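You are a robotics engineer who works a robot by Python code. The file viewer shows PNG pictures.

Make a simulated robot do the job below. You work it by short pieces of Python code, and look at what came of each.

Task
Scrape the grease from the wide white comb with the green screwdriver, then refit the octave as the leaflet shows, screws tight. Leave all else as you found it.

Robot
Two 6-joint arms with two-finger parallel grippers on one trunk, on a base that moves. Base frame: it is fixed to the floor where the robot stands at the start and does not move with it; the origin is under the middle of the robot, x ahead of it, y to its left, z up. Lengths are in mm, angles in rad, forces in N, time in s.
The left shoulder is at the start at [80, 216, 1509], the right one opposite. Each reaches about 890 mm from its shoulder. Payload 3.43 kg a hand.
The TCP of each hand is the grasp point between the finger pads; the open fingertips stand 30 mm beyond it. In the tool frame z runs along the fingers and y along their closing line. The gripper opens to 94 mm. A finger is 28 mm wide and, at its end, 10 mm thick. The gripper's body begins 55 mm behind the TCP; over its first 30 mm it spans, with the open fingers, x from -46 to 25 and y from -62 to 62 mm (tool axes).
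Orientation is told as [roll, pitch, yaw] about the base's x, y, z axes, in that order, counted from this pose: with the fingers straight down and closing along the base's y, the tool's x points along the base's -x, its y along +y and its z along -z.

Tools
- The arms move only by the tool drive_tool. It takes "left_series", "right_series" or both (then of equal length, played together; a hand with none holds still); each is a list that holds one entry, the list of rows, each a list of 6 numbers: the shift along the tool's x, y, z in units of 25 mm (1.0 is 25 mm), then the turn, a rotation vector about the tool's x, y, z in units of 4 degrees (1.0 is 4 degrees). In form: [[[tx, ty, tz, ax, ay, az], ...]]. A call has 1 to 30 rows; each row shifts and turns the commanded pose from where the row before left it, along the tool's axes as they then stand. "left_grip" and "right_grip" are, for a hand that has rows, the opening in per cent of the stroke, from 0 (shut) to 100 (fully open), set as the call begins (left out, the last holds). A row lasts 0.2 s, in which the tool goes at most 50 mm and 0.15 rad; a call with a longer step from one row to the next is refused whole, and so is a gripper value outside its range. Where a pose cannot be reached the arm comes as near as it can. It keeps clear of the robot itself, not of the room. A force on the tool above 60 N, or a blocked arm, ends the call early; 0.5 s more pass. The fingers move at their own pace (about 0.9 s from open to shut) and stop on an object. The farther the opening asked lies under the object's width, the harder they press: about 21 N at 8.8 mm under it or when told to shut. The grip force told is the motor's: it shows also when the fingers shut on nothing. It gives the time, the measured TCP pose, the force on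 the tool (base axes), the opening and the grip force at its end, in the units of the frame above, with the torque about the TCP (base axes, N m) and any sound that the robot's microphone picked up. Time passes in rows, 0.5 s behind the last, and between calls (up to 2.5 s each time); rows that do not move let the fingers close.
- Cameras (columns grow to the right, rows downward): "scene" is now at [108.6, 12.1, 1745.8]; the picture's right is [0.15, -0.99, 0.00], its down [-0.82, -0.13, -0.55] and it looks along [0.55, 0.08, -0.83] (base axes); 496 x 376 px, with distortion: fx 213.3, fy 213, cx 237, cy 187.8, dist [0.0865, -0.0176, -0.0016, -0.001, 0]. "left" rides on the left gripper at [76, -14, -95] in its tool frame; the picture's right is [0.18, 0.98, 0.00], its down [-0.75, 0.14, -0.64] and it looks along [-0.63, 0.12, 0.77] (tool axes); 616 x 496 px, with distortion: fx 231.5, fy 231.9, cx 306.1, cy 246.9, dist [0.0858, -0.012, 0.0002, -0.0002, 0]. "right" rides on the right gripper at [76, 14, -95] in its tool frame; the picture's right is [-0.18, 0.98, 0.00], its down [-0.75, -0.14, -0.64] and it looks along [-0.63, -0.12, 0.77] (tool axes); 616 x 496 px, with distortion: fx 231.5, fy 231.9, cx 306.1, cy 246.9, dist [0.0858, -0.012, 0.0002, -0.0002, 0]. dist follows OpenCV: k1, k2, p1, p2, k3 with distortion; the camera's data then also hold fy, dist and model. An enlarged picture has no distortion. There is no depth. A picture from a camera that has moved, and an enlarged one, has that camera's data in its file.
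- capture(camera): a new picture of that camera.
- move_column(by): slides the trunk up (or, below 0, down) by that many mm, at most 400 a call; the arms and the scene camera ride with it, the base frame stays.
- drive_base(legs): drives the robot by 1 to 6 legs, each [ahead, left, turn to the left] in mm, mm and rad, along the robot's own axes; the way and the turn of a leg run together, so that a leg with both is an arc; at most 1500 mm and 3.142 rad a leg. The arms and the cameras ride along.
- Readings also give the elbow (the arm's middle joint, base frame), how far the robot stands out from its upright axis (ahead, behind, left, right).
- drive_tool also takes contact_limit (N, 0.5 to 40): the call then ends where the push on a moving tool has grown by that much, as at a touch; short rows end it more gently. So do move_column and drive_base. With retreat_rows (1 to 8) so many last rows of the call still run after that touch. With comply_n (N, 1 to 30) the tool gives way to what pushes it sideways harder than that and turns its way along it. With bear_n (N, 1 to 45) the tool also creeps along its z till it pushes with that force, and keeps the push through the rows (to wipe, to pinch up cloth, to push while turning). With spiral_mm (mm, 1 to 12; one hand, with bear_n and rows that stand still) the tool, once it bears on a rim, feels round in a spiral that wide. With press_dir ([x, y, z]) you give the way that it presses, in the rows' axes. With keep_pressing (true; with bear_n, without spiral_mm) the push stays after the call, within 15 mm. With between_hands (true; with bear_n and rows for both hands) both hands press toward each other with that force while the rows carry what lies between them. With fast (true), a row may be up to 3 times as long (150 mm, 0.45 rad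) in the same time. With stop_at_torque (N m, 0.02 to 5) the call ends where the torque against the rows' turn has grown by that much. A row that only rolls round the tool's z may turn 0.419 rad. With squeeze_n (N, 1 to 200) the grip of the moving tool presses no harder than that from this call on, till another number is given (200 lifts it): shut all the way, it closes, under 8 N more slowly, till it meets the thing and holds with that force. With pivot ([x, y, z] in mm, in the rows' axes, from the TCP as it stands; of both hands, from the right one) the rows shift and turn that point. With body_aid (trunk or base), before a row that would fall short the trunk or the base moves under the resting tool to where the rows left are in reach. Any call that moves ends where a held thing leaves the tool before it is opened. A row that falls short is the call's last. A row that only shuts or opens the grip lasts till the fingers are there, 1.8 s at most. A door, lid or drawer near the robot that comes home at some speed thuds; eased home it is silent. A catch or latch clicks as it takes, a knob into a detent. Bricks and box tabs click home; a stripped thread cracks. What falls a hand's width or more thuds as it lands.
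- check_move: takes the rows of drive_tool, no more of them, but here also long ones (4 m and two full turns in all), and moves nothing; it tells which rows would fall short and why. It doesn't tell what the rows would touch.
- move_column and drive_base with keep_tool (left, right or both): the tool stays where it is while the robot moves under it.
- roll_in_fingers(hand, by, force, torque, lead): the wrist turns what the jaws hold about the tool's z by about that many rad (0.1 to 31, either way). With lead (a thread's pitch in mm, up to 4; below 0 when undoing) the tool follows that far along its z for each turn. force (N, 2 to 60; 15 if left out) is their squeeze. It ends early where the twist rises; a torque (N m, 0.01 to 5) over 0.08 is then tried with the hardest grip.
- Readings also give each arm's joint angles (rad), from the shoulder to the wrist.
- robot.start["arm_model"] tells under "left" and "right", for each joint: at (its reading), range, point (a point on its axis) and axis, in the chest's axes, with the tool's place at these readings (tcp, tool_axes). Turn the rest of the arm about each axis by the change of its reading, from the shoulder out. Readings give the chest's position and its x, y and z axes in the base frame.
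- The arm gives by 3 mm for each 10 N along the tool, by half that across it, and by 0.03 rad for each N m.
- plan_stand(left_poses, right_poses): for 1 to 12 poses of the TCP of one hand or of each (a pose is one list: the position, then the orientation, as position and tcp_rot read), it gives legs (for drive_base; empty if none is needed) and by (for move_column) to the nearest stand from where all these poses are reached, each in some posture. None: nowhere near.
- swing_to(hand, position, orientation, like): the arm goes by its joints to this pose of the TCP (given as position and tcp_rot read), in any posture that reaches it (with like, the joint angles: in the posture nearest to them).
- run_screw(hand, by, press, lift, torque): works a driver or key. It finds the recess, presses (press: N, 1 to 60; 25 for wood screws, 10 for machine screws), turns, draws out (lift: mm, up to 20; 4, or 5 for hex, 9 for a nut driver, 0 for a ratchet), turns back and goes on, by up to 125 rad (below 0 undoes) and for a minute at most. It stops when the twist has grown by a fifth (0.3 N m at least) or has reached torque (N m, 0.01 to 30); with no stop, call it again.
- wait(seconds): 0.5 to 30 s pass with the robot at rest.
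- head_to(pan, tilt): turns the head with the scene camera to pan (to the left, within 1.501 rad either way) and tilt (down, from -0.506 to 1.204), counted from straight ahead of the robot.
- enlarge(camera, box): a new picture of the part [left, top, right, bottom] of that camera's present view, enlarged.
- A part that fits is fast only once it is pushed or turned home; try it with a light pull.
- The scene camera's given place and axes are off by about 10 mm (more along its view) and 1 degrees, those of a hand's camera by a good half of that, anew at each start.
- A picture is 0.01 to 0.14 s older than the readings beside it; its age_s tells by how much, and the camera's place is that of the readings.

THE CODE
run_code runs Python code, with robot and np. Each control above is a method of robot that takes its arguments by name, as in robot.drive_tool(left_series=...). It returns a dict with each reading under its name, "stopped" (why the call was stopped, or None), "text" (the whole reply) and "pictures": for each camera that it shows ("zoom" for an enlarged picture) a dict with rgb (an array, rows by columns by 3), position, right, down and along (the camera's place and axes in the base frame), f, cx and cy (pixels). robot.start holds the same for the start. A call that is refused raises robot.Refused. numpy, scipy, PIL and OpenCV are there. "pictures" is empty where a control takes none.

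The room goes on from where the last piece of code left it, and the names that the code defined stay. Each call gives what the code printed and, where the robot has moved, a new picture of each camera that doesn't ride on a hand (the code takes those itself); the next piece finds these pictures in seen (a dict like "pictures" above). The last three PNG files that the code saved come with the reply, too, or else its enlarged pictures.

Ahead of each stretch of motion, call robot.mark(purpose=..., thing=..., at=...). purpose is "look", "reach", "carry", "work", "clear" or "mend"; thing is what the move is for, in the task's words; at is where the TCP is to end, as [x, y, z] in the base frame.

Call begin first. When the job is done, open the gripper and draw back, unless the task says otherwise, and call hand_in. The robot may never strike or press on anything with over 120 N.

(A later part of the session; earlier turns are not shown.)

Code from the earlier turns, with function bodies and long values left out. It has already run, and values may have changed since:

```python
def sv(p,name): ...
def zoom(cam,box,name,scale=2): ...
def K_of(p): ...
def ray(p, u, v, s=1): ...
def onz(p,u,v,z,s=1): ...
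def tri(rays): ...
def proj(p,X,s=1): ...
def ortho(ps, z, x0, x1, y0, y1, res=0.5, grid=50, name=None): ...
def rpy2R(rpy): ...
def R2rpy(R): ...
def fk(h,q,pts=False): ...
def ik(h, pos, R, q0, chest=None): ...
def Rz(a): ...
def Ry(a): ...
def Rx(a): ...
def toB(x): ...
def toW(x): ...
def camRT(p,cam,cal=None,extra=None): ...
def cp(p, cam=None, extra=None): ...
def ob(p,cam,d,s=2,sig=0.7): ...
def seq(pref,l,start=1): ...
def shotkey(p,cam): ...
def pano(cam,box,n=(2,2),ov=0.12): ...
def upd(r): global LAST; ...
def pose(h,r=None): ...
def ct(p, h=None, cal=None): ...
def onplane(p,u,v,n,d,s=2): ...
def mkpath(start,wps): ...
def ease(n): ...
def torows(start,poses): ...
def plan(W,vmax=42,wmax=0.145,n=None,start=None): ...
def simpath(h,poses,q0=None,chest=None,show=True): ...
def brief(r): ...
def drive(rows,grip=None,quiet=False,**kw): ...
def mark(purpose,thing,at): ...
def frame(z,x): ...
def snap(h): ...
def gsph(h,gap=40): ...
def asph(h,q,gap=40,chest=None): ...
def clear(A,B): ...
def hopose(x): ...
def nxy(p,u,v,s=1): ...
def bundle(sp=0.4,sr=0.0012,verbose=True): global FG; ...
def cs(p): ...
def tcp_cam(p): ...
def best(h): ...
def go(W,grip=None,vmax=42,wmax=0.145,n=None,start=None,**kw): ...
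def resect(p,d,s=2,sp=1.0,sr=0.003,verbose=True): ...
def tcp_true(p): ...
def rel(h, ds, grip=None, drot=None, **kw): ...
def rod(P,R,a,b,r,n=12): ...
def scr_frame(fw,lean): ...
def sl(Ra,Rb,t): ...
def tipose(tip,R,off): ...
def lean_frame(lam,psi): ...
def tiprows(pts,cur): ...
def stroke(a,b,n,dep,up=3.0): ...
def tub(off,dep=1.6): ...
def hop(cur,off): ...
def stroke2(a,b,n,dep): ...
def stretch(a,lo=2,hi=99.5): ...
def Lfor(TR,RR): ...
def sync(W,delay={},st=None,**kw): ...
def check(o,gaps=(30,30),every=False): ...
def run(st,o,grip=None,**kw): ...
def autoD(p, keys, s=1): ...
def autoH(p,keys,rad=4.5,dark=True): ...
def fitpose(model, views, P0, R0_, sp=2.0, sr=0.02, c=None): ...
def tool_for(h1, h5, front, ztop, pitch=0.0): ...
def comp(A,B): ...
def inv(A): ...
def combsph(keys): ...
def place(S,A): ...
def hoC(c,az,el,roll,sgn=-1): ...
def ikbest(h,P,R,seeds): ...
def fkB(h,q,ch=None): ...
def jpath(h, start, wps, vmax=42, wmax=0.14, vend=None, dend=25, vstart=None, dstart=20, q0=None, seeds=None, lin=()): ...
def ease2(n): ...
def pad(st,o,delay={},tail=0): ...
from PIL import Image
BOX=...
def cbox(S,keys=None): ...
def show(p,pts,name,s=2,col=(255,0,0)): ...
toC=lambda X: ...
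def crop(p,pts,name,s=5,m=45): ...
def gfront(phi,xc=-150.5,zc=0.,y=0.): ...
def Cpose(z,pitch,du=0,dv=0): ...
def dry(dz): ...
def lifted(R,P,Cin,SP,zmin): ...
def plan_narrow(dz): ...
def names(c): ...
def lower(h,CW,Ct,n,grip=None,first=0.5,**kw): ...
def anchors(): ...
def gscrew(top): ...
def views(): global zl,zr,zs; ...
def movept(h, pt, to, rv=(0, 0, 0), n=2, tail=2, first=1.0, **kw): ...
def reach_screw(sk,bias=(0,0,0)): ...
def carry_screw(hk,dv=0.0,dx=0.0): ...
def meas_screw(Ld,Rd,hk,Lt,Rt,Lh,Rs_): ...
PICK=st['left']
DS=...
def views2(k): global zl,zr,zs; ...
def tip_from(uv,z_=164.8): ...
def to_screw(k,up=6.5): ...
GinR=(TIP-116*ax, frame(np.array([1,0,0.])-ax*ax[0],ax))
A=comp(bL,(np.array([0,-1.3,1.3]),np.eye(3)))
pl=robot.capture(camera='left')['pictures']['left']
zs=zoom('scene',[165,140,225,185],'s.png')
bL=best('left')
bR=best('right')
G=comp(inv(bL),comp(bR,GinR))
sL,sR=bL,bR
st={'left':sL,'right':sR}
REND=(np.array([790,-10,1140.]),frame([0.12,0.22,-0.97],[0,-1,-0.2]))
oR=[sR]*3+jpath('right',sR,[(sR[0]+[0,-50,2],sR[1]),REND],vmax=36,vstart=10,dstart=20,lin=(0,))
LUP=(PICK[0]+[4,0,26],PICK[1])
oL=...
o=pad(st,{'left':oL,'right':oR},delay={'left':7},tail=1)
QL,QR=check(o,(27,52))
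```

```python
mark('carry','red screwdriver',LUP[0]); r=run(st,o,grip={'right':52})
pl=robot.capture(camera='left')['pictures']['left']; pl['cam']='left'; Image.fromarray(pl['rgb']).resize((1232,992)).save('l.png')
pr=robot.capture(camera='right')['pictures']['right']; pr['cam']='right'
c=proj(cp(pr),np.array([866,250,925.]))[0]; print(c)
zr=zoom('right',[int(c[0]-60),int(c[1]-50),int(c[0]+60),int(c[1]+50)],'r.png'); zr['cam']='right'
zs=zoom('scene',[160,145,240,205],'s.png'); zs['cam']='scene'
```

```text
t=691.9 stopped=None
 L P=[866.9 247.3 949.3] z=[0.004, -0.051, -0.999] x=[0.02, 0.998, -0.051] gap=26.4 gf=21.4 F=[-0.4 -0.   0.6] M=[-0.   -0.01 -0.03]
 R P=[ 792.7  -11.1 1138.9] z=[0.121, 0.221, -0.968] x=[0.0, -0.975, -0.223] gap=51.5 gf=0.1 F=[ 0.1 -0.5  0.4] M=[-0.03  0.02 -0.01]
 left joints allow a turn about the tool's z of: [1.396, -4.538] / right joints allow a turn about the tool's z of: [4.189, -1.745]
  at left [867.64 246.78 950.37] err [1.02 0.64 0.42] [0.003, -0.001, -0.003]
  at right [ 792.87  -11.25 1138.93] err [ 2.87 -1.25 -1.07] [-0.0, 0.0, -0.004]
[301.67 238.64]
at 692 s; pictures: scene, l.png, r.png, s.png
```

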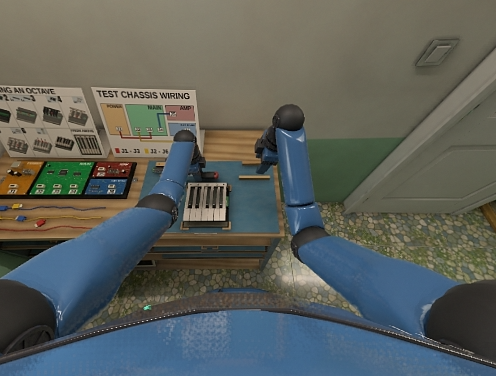

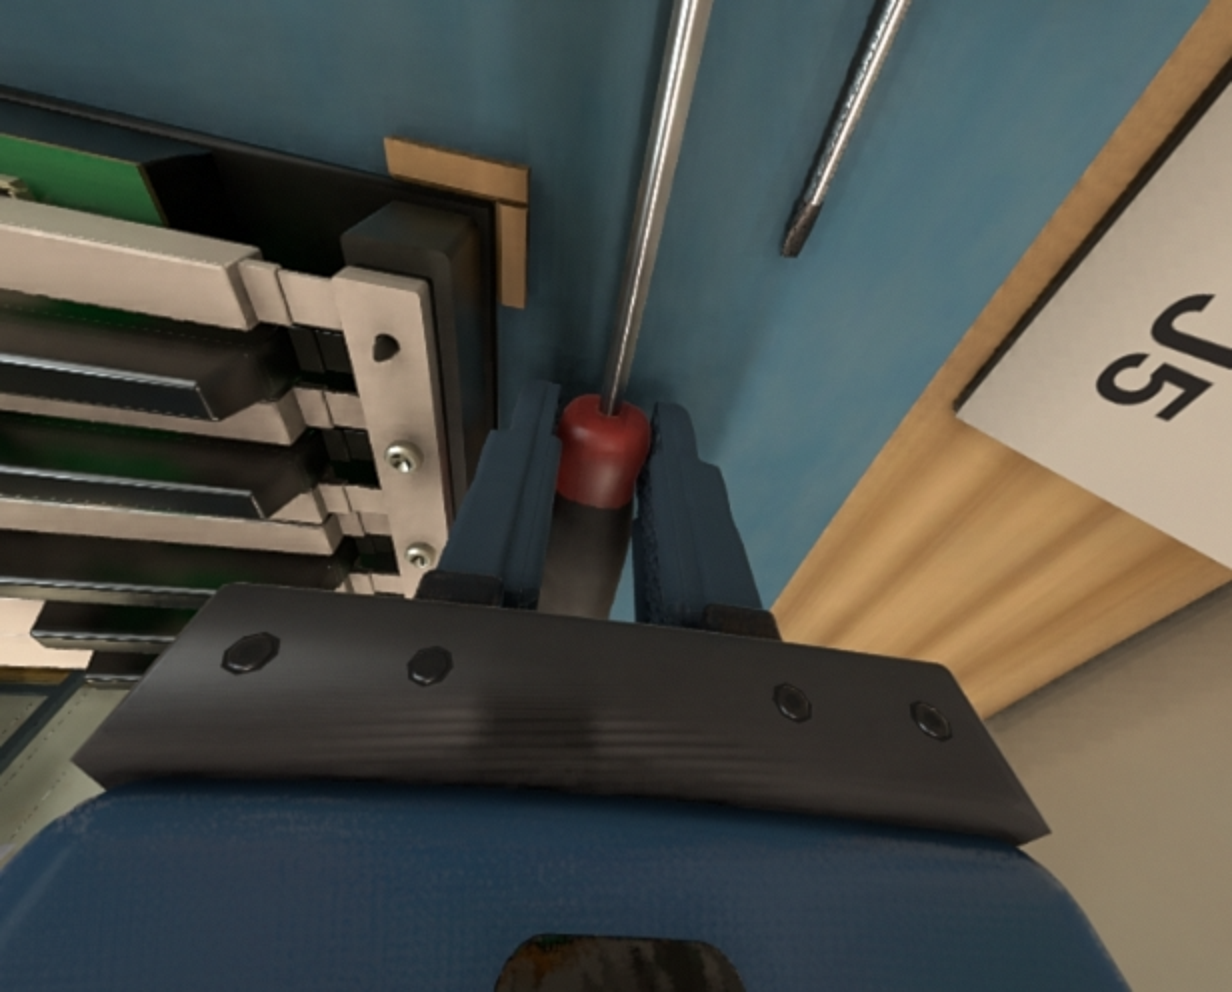

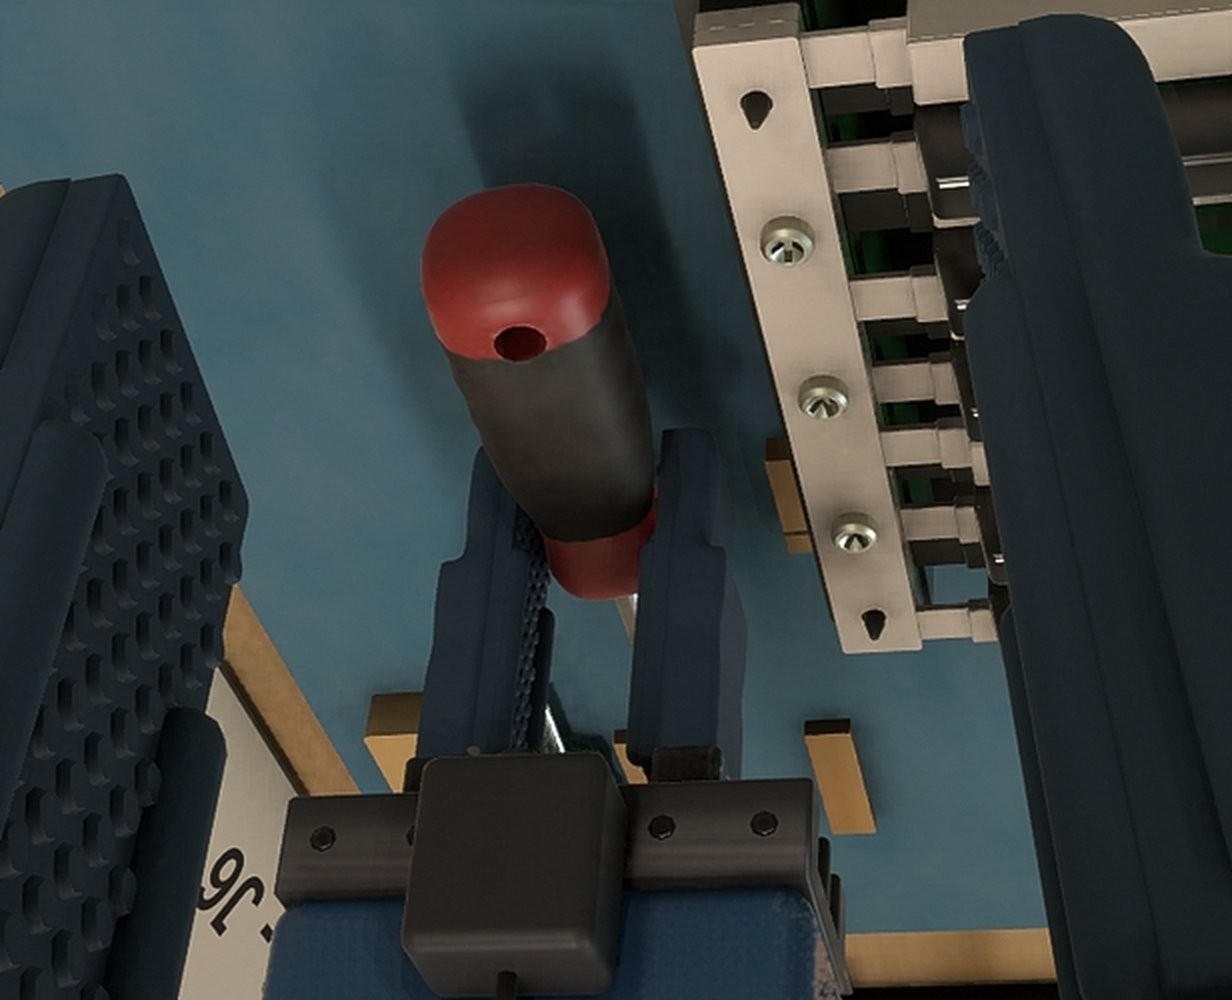

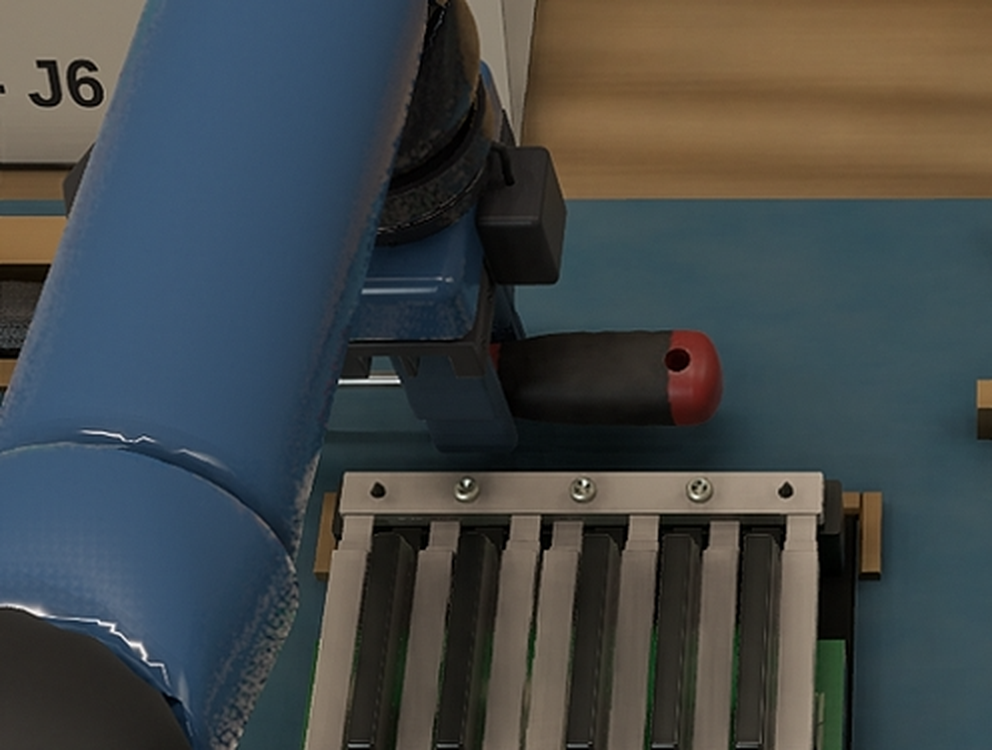

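```python
mark('carry','red screwdriver',np.array([866.5,246.5,923.]))
r=rel('left',[[-0.5,0,-5]]*2+[[0,0,-5]]*2+[[0,0,-2]]*6,contact_limit=3)
pl=robot.capture(camera='left')['pictures']['left']; pl['cam']='left'; Image.fromarray(pl['rgb']).resize((1232,992)).save('l.png')
zr=zoom('right',[240,180,360,280],'r.png'); zr['cam']='right'
zs=zoom('scene',[175,160,235,200],'s.png'); zs['cam']='scene'
```

```text
t=694.4 stopped=stopped in row 10 (left hand): the force on the tool changed by as much as was asked; the commanded pose now lies on the row's line, as far along as the tool got
 L P=[866.2 245.4 923.3] z=[0.004, -0.051, -0.999] x=[0.02, 0.998, -0.051] gap=26.4 gf=21.2 F=[1.3 0.6 0.7] M=[-0.01  0.02 -0.01]
 R P=[ 792.5  -10.9 1139. ] z=[0.122, 0.218, -0.968] x=[0.0, -0.976, -0.219] gap=51.5 gf=0.0 F=[ 0.5  0.1 -0.2] M=[0.01 0.01 0.01]
 left joints allow a turn about the tool's z of: [1.396, -4.538] / stopped in row 10 (left hand): the force on the tool changed by as much as was asked; the commanded pose now lies on the row's line, as far along as the tool got
  at [865.66 245.55 922.51]
at 694 s; pictures: scene, l.png, r.png, s.png
```

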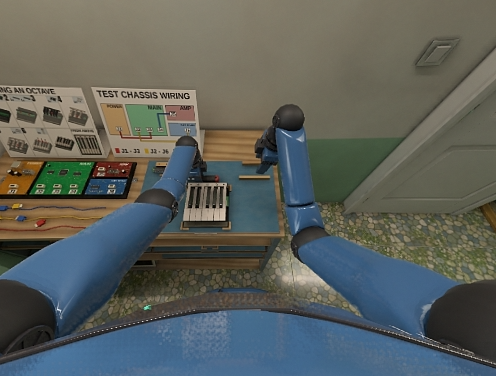

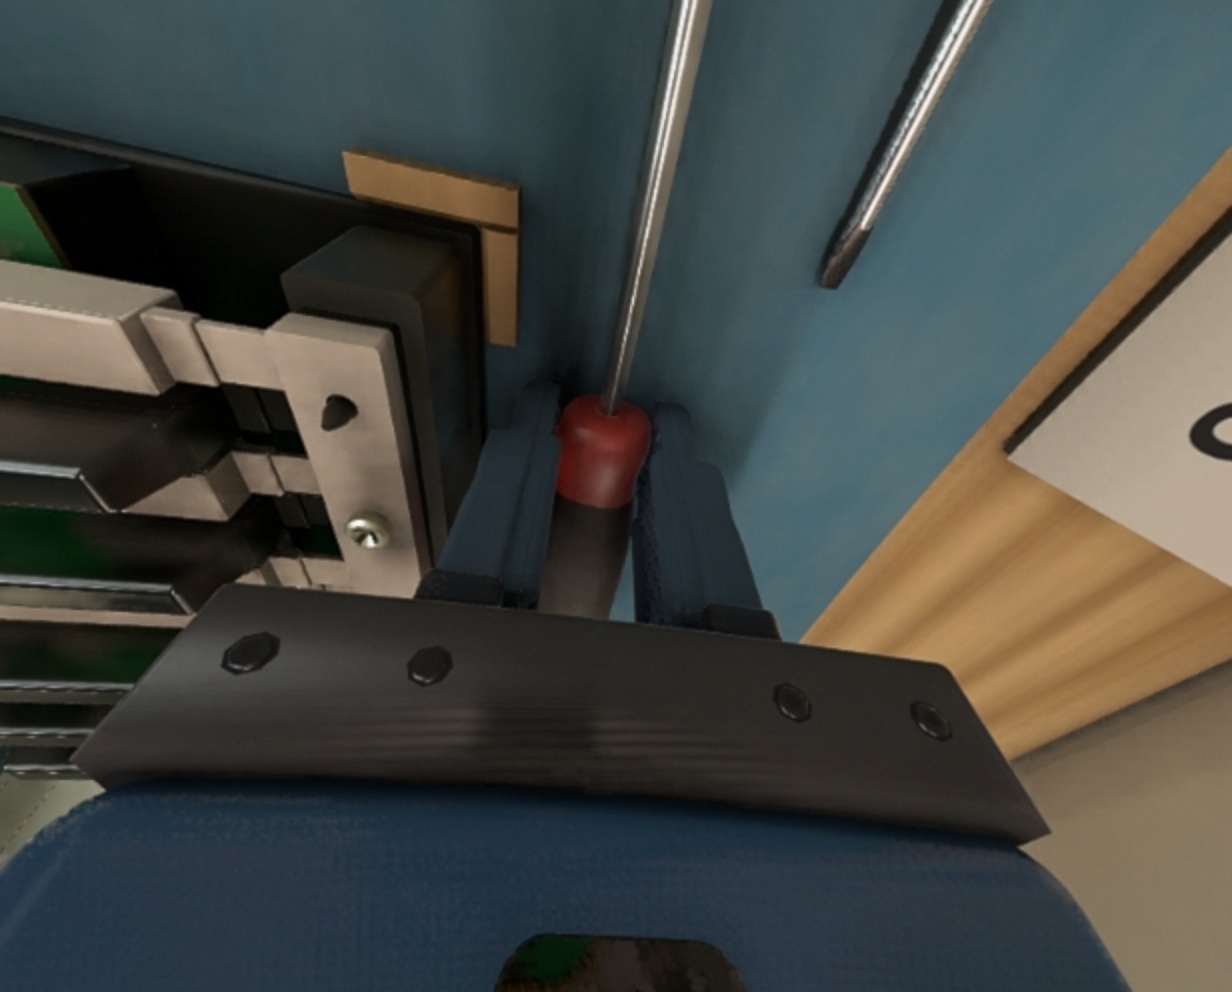

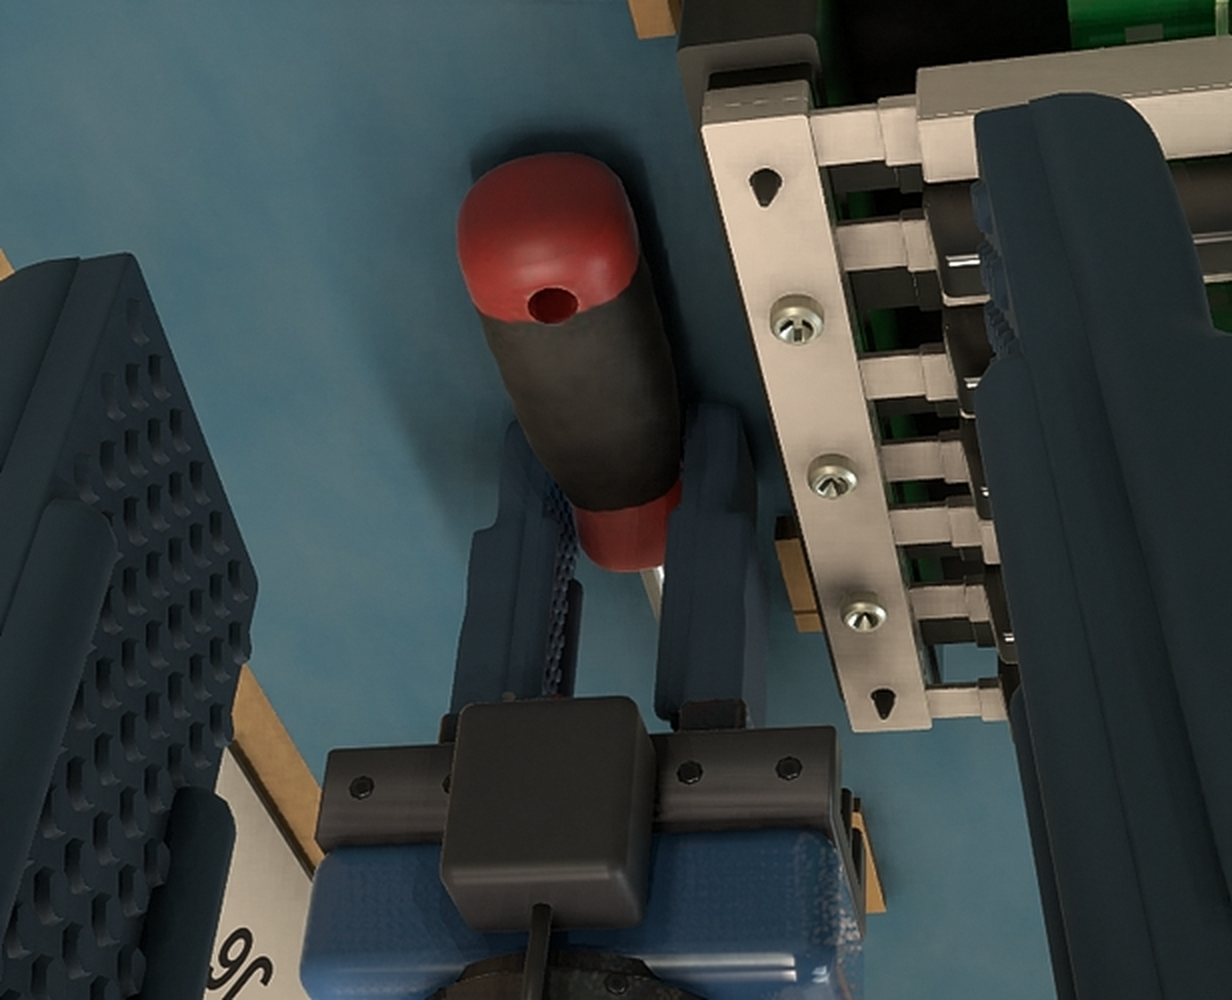

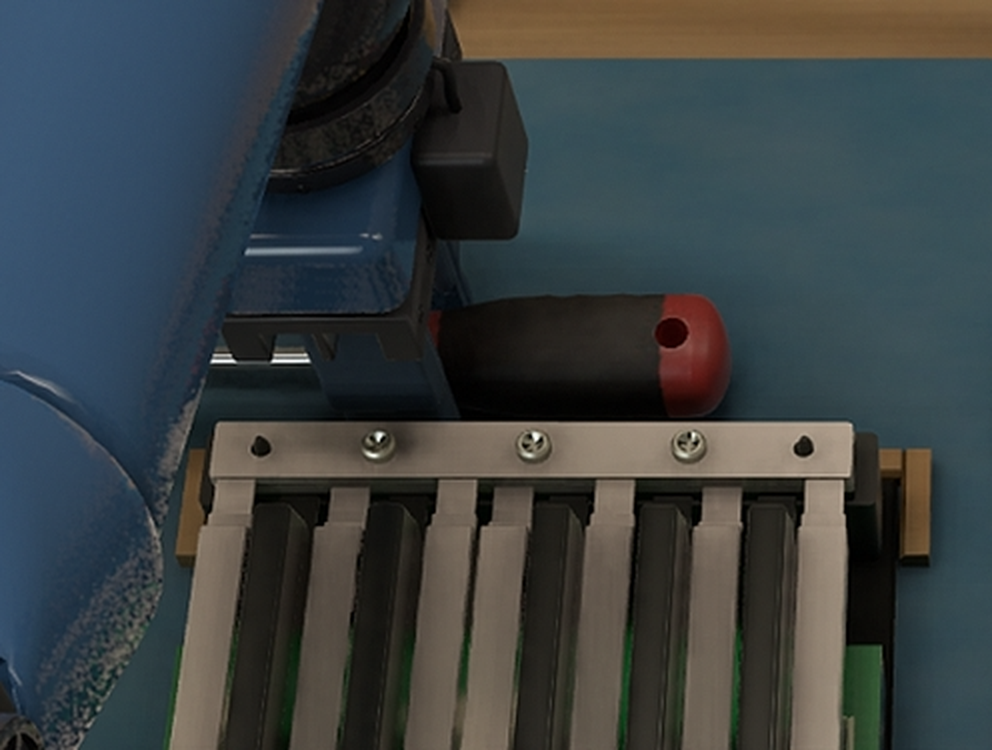

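```python
sL=best('left'); st={'left':sL}
LEND=(np.array([790,450,1140.]),frame([0.12,-0.15,-0.98],[0,1,-0.15]))
oL=[sL]*3+jpath('left',sL,[(sL[0]+[1,0,60],sL[1]),(sL[0]+[-8,25,130],sl(sL[1],LEND[1],0.25)),LEND],vmax=38,vstart=10,dstart=20,lin=(0,))
Q=simpath('left',oL)
cl=[cbox(asph('left',q,36),[k for k in BOX if k not in('red','mat')]) for q in Q]; print(cl)
print([np.round(A[0]).tolist() for A in oL])
assert min(c[0] for c in cl)>2
mark('clear','red screwdriver',LEND[0]); r=run(st,{'left':oL},grip={'left':36})
zs=zoom('scene',[135,145,285,240],'s.png'); zs['cam']='scene'
pl=robot.capture(camera='left')['pictures']['left']; pl['cam']='left'; Image.fromarray(pl['rgb']).resize((1232,992)).save('l.png')
pr=robot.capture(camera='right')['pictures']['right']; pr['cam']='right'; Image.fromarray(pr['rgb']).resize((1232,992)).save('r.png')
```

```text
unreachable left 3 13.0
left rows 15 worst 13.0 max dq 0.15 end [ 0.42  0.45  0.    1.66  0.22 -2.01 -1.87] | min [-0.05  0.45  0.    0.66  0.05 -2.01 -1.87] max [ 0.42  0.65  0.    1.66  0.22 -1.31 -1.54]
[(1, 'chassis'), (1, 'chassis'), (1, 'chassis'), (1, 'chassis'), (3, 'spine'), (11, 'spine'), (27, 'scr'), (56, 'scr'), (81, 'leaf'), (91, 'leaf'), (103, 'leaf'), (115, 'leaf'), (129, 'leaf'), (143, 'leaf'), (151, 'leaf')]
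[[866.0, 246.0, 923.0], [866.0, 246.0, 923.0], [866.0, 246.0, 923.0], [866.0, 246.0, 928.0], [866.0, 246.0, 940.0], [866.0, 246.0, 963.0], [866.0, 247.0, 998.0], [862.0, 259.0, 1032.0], [855.0, 278.0, 1062.0], [847.0, 305.0, 1086.0], [837.0, 334.0, 1104.0], [826.0, 366.0, 1118.0], [814.0, 399.0, 1127.0], [802.0, 432.0, 1132.0], [790.0, 450.0, 1140.0]]
Traceback (most recent call last):
  File "code217", line 7, in <module>
    assert min(c[0] for c in cl)>2
           ^^^^^^^^^^^^^^^^^^^^^^^
AssertionError
at 694 s; pictures: none, as the robot has not moved
```

```python
LEND=(np.array([815,450,1130.]),frame([0.2,-0.1,-0.97],[0,1,-0.1]))
S1=(sL[0]+[0.8,0,0.5],sL[1])
oL=[sL,sL,S1]+jpath('left',S1,[(sL[0]+[1.5,0,60],sL[1]),(sL[0]+[-5,25,130],sl(sL[1],LEND[1],0.25)),LEND],vmax=38,vstart=10,dstart=20,lin=(0,))
Q=simpath('left',oL)
cl=[cbox(asph('left',q,34),[k for k in BOX if k not in('red','mat')]) for q in Q]; print(cl)
assert min(c[0] for c in cl)>=2 and Q[:,5].min()>-2.0
mark('clear','red screwdriver',LEND[0]); r=run(st,{'left':oL},grip={'left':34})
zs=zoom('scene',[135,145,285,240],'s.png'); zs['cam']='scene'
pl=robot.capture(camera='left')['pictures']['left']; pl['cam']='left'; Image.fromarray(pl['rgb']).resize((1232,992)).save('l.png')
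pr=robot.capture(camera='right')['pictures']['right']; pr['cam']='right'; Image.fromarray(pr['rgb']).resize((1232,992)).save('r.png')
```

```text
left rows 15 worst 0.0 max dq 0.16 end [ 0.39  0.47  0.    1.62  0.18 -1.94 -1.87] | min [-0.05  0.47  0.    0.66  0.05 -1.94 -1.87] max [ 0.39  0.65  0.    1.62  0.18 -1.3  -1.54]
[(2, 'chassis'), (2, 'chassis'), (2, 'chassis'), (2, 'chassis'), (5, 'spine'), (12, 'chassis'), (27, 'scr'), (55, 'scr'), (78, 'leaf'), (85, 'leaf'), (94, 'leaf'), (104, 'leaf'), (115, 'leaf'), (127, 'leaf'), (133, 'leaf')]
t=698.2 stopped=None
 L P=[ 816.2  449.5 1130.2] z=[0.199, -0.1, -0.975] x=[0.003, 0.995, -0.102] gap=33.7 gf=0.0 F=[-0.1 -0.2  0.2] M=[-0.04 -0.03  0.01]
 R P=[ 792.7  -11.2 1138.9] z=[0.121, 0.22, -0.968] x=[0.0, -0.975, -0.221] gap=51.5 gf=0.1 F=[-1.2  0.2  0.6] M=[ 0.02 -0.03 -0.01]
 left joints allow a turn about the tool's z of: [1.047, -4.887]
  at left [ 815.54  449.96 1129.6 ] err [ 0.54 -0.04 -0.4 ] [0.0, 0.002, -0.001]
at 698 s; pictures: scene, s.png, l.png, r.png
```

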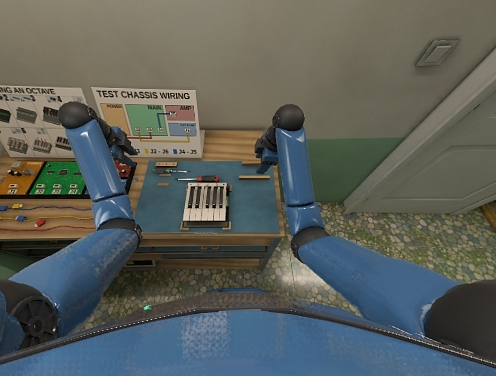

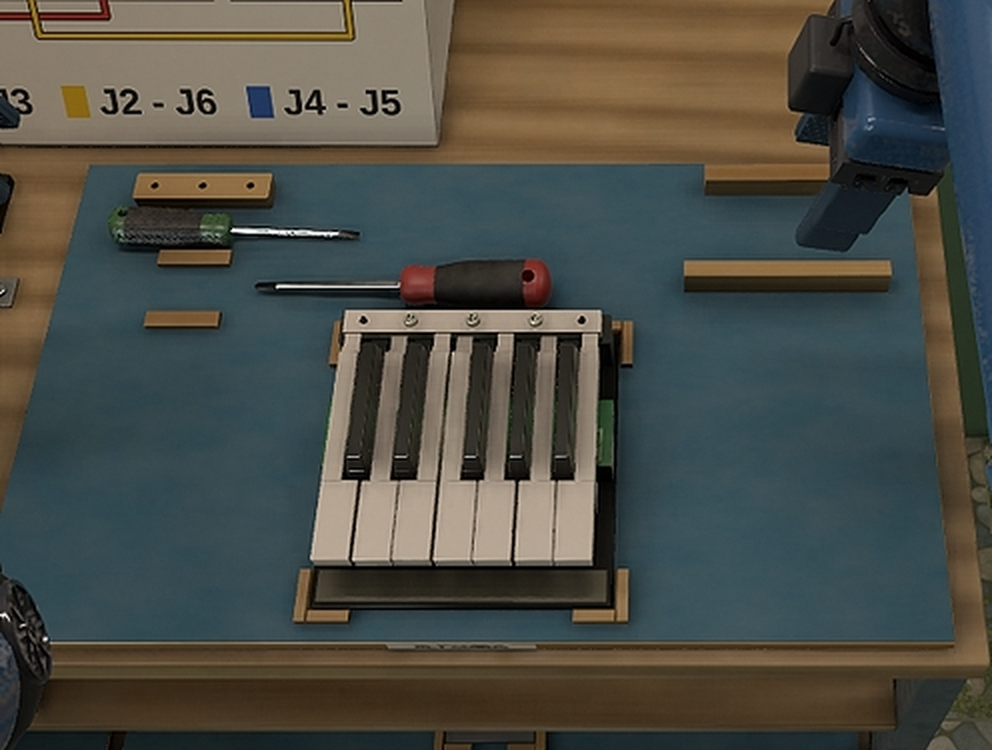

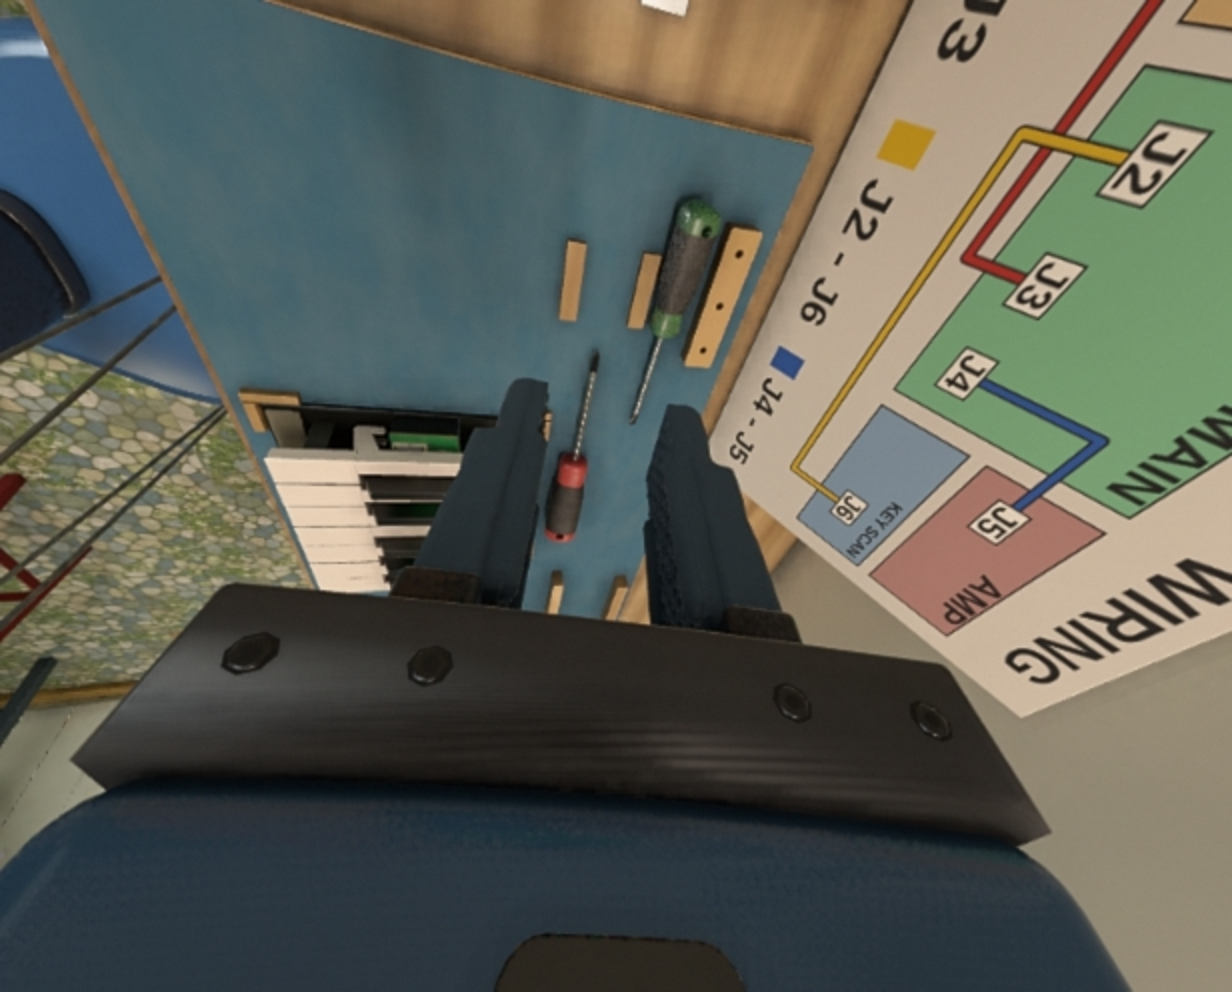

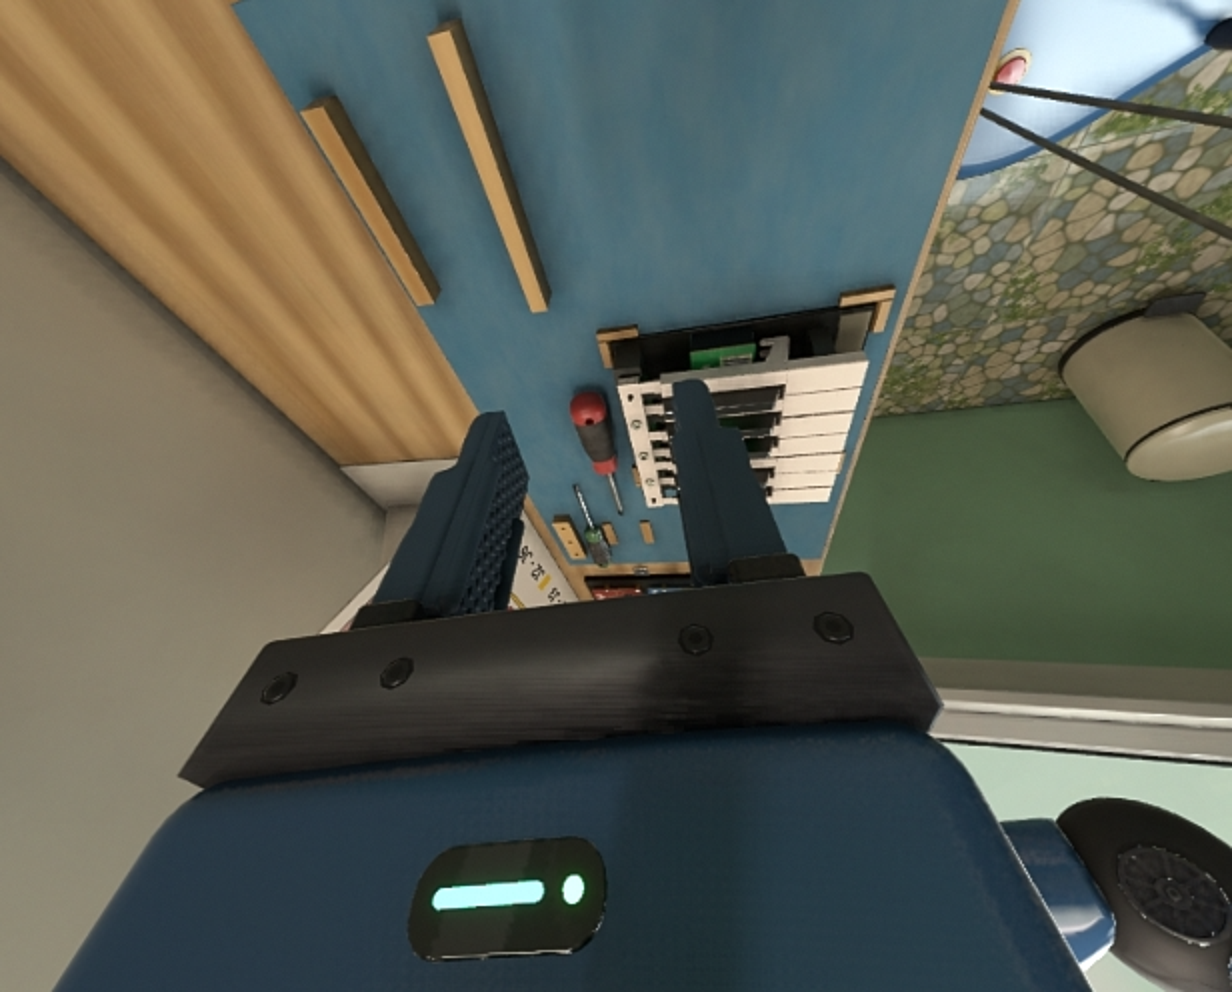

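```python
z1=zoom('scene',[0,80,105,165],'a.png')
z2=zoom('scene',[176,170,240,232],'b.png')
p0=robot.start['pictures']['scene']; Image.fromarray(p0['rgb']).resize((1240,940),Image.LANCZOS).save('c.png')
for nm,uv,z in [('red tip',(256,287),899),('red butt',(551,284),908),('green tip',(359,235),897),('green butt',(108,227),905)]:
    o_,w_=ray(cs(zs) if False else cp(zs),*uv,2); print(nm,o_+w_*(z-o_[2])/w_[2])
```

```text
red tip [867.54 360.68 899.  ]
red butt [864.84 157.39 908.  ]
green tip [912.23 295.5  897.  ]
green butt [913.03 469.74 905.  ]
at 698 s; pictures: a.png, b.png, c.png
```

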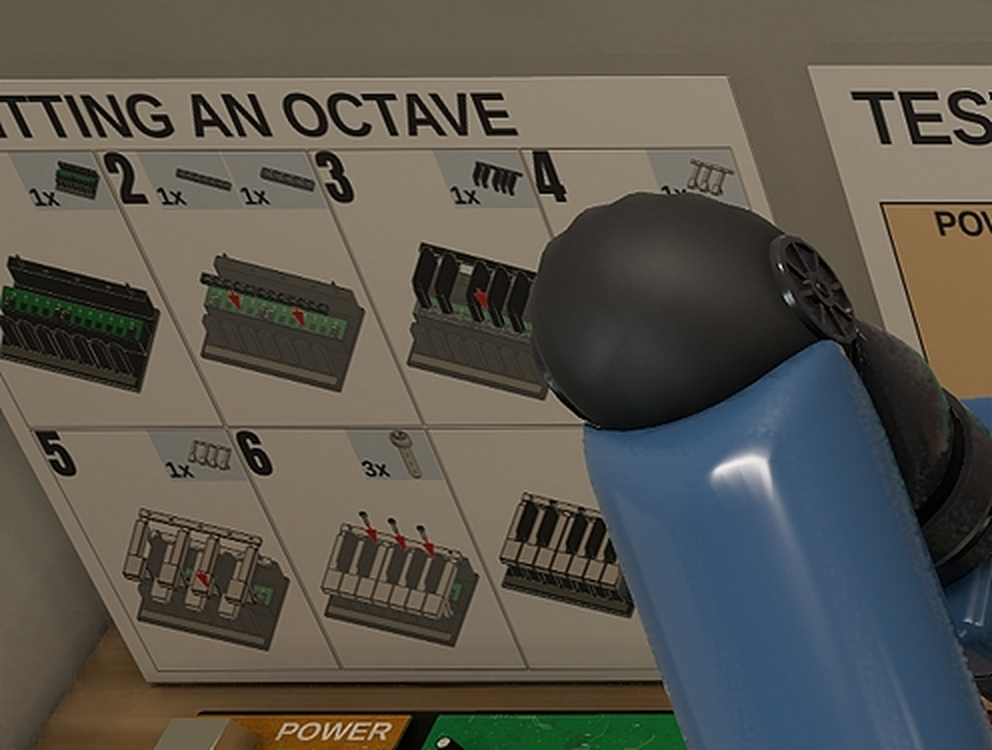

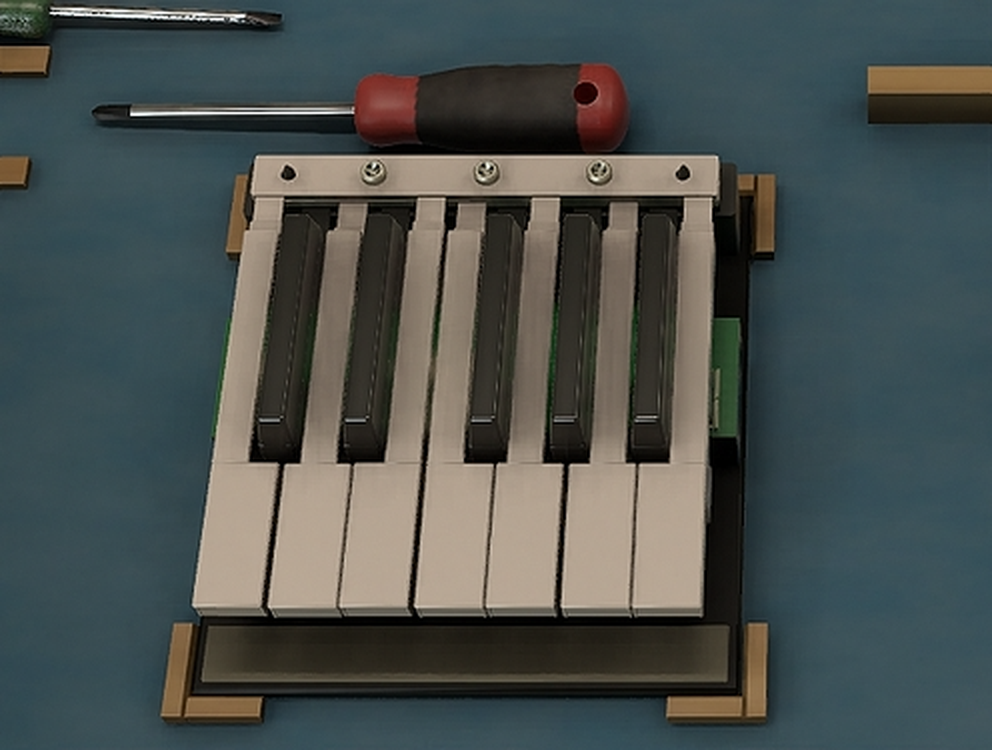

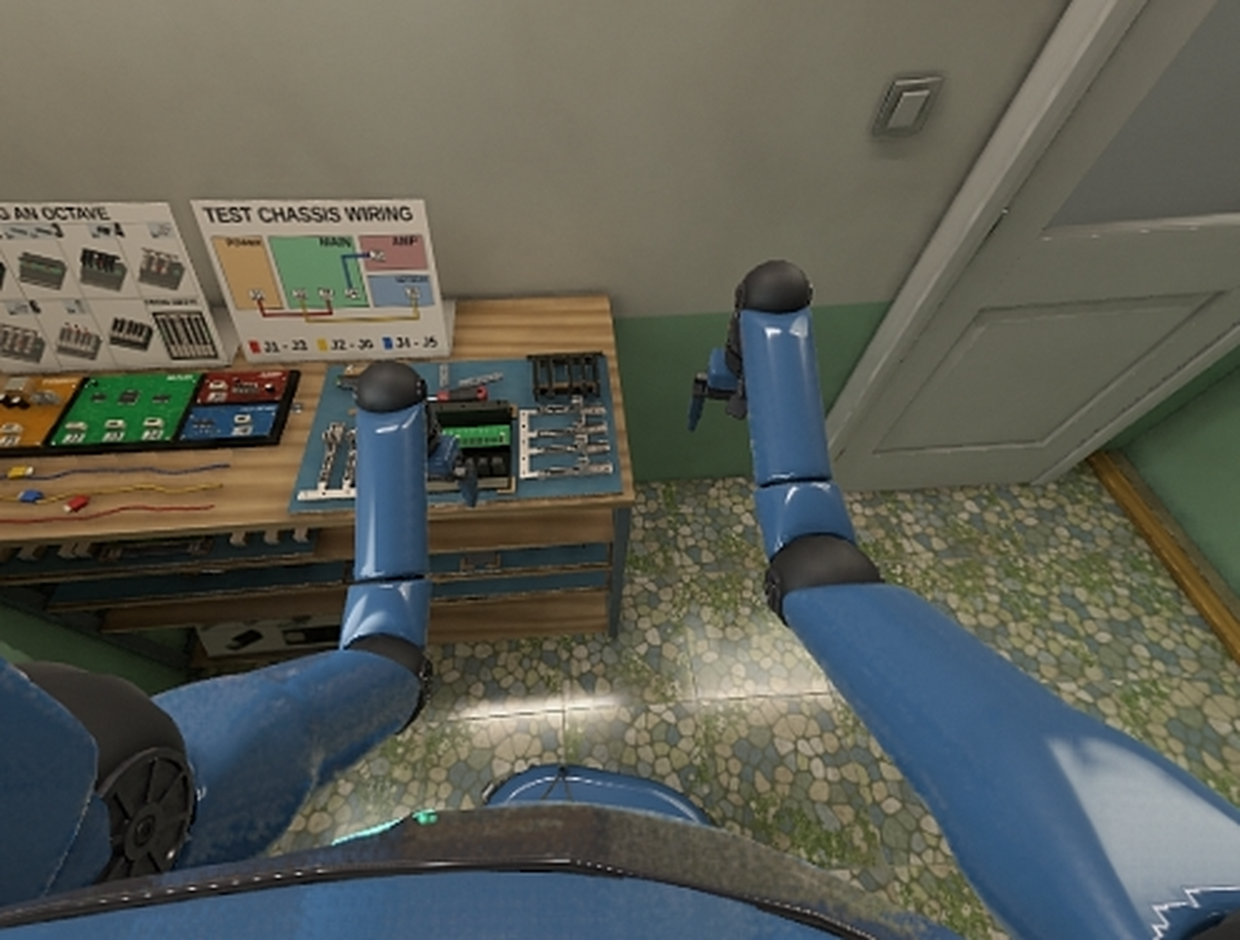

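Request:
hand_in()

```text
Handed in.
```

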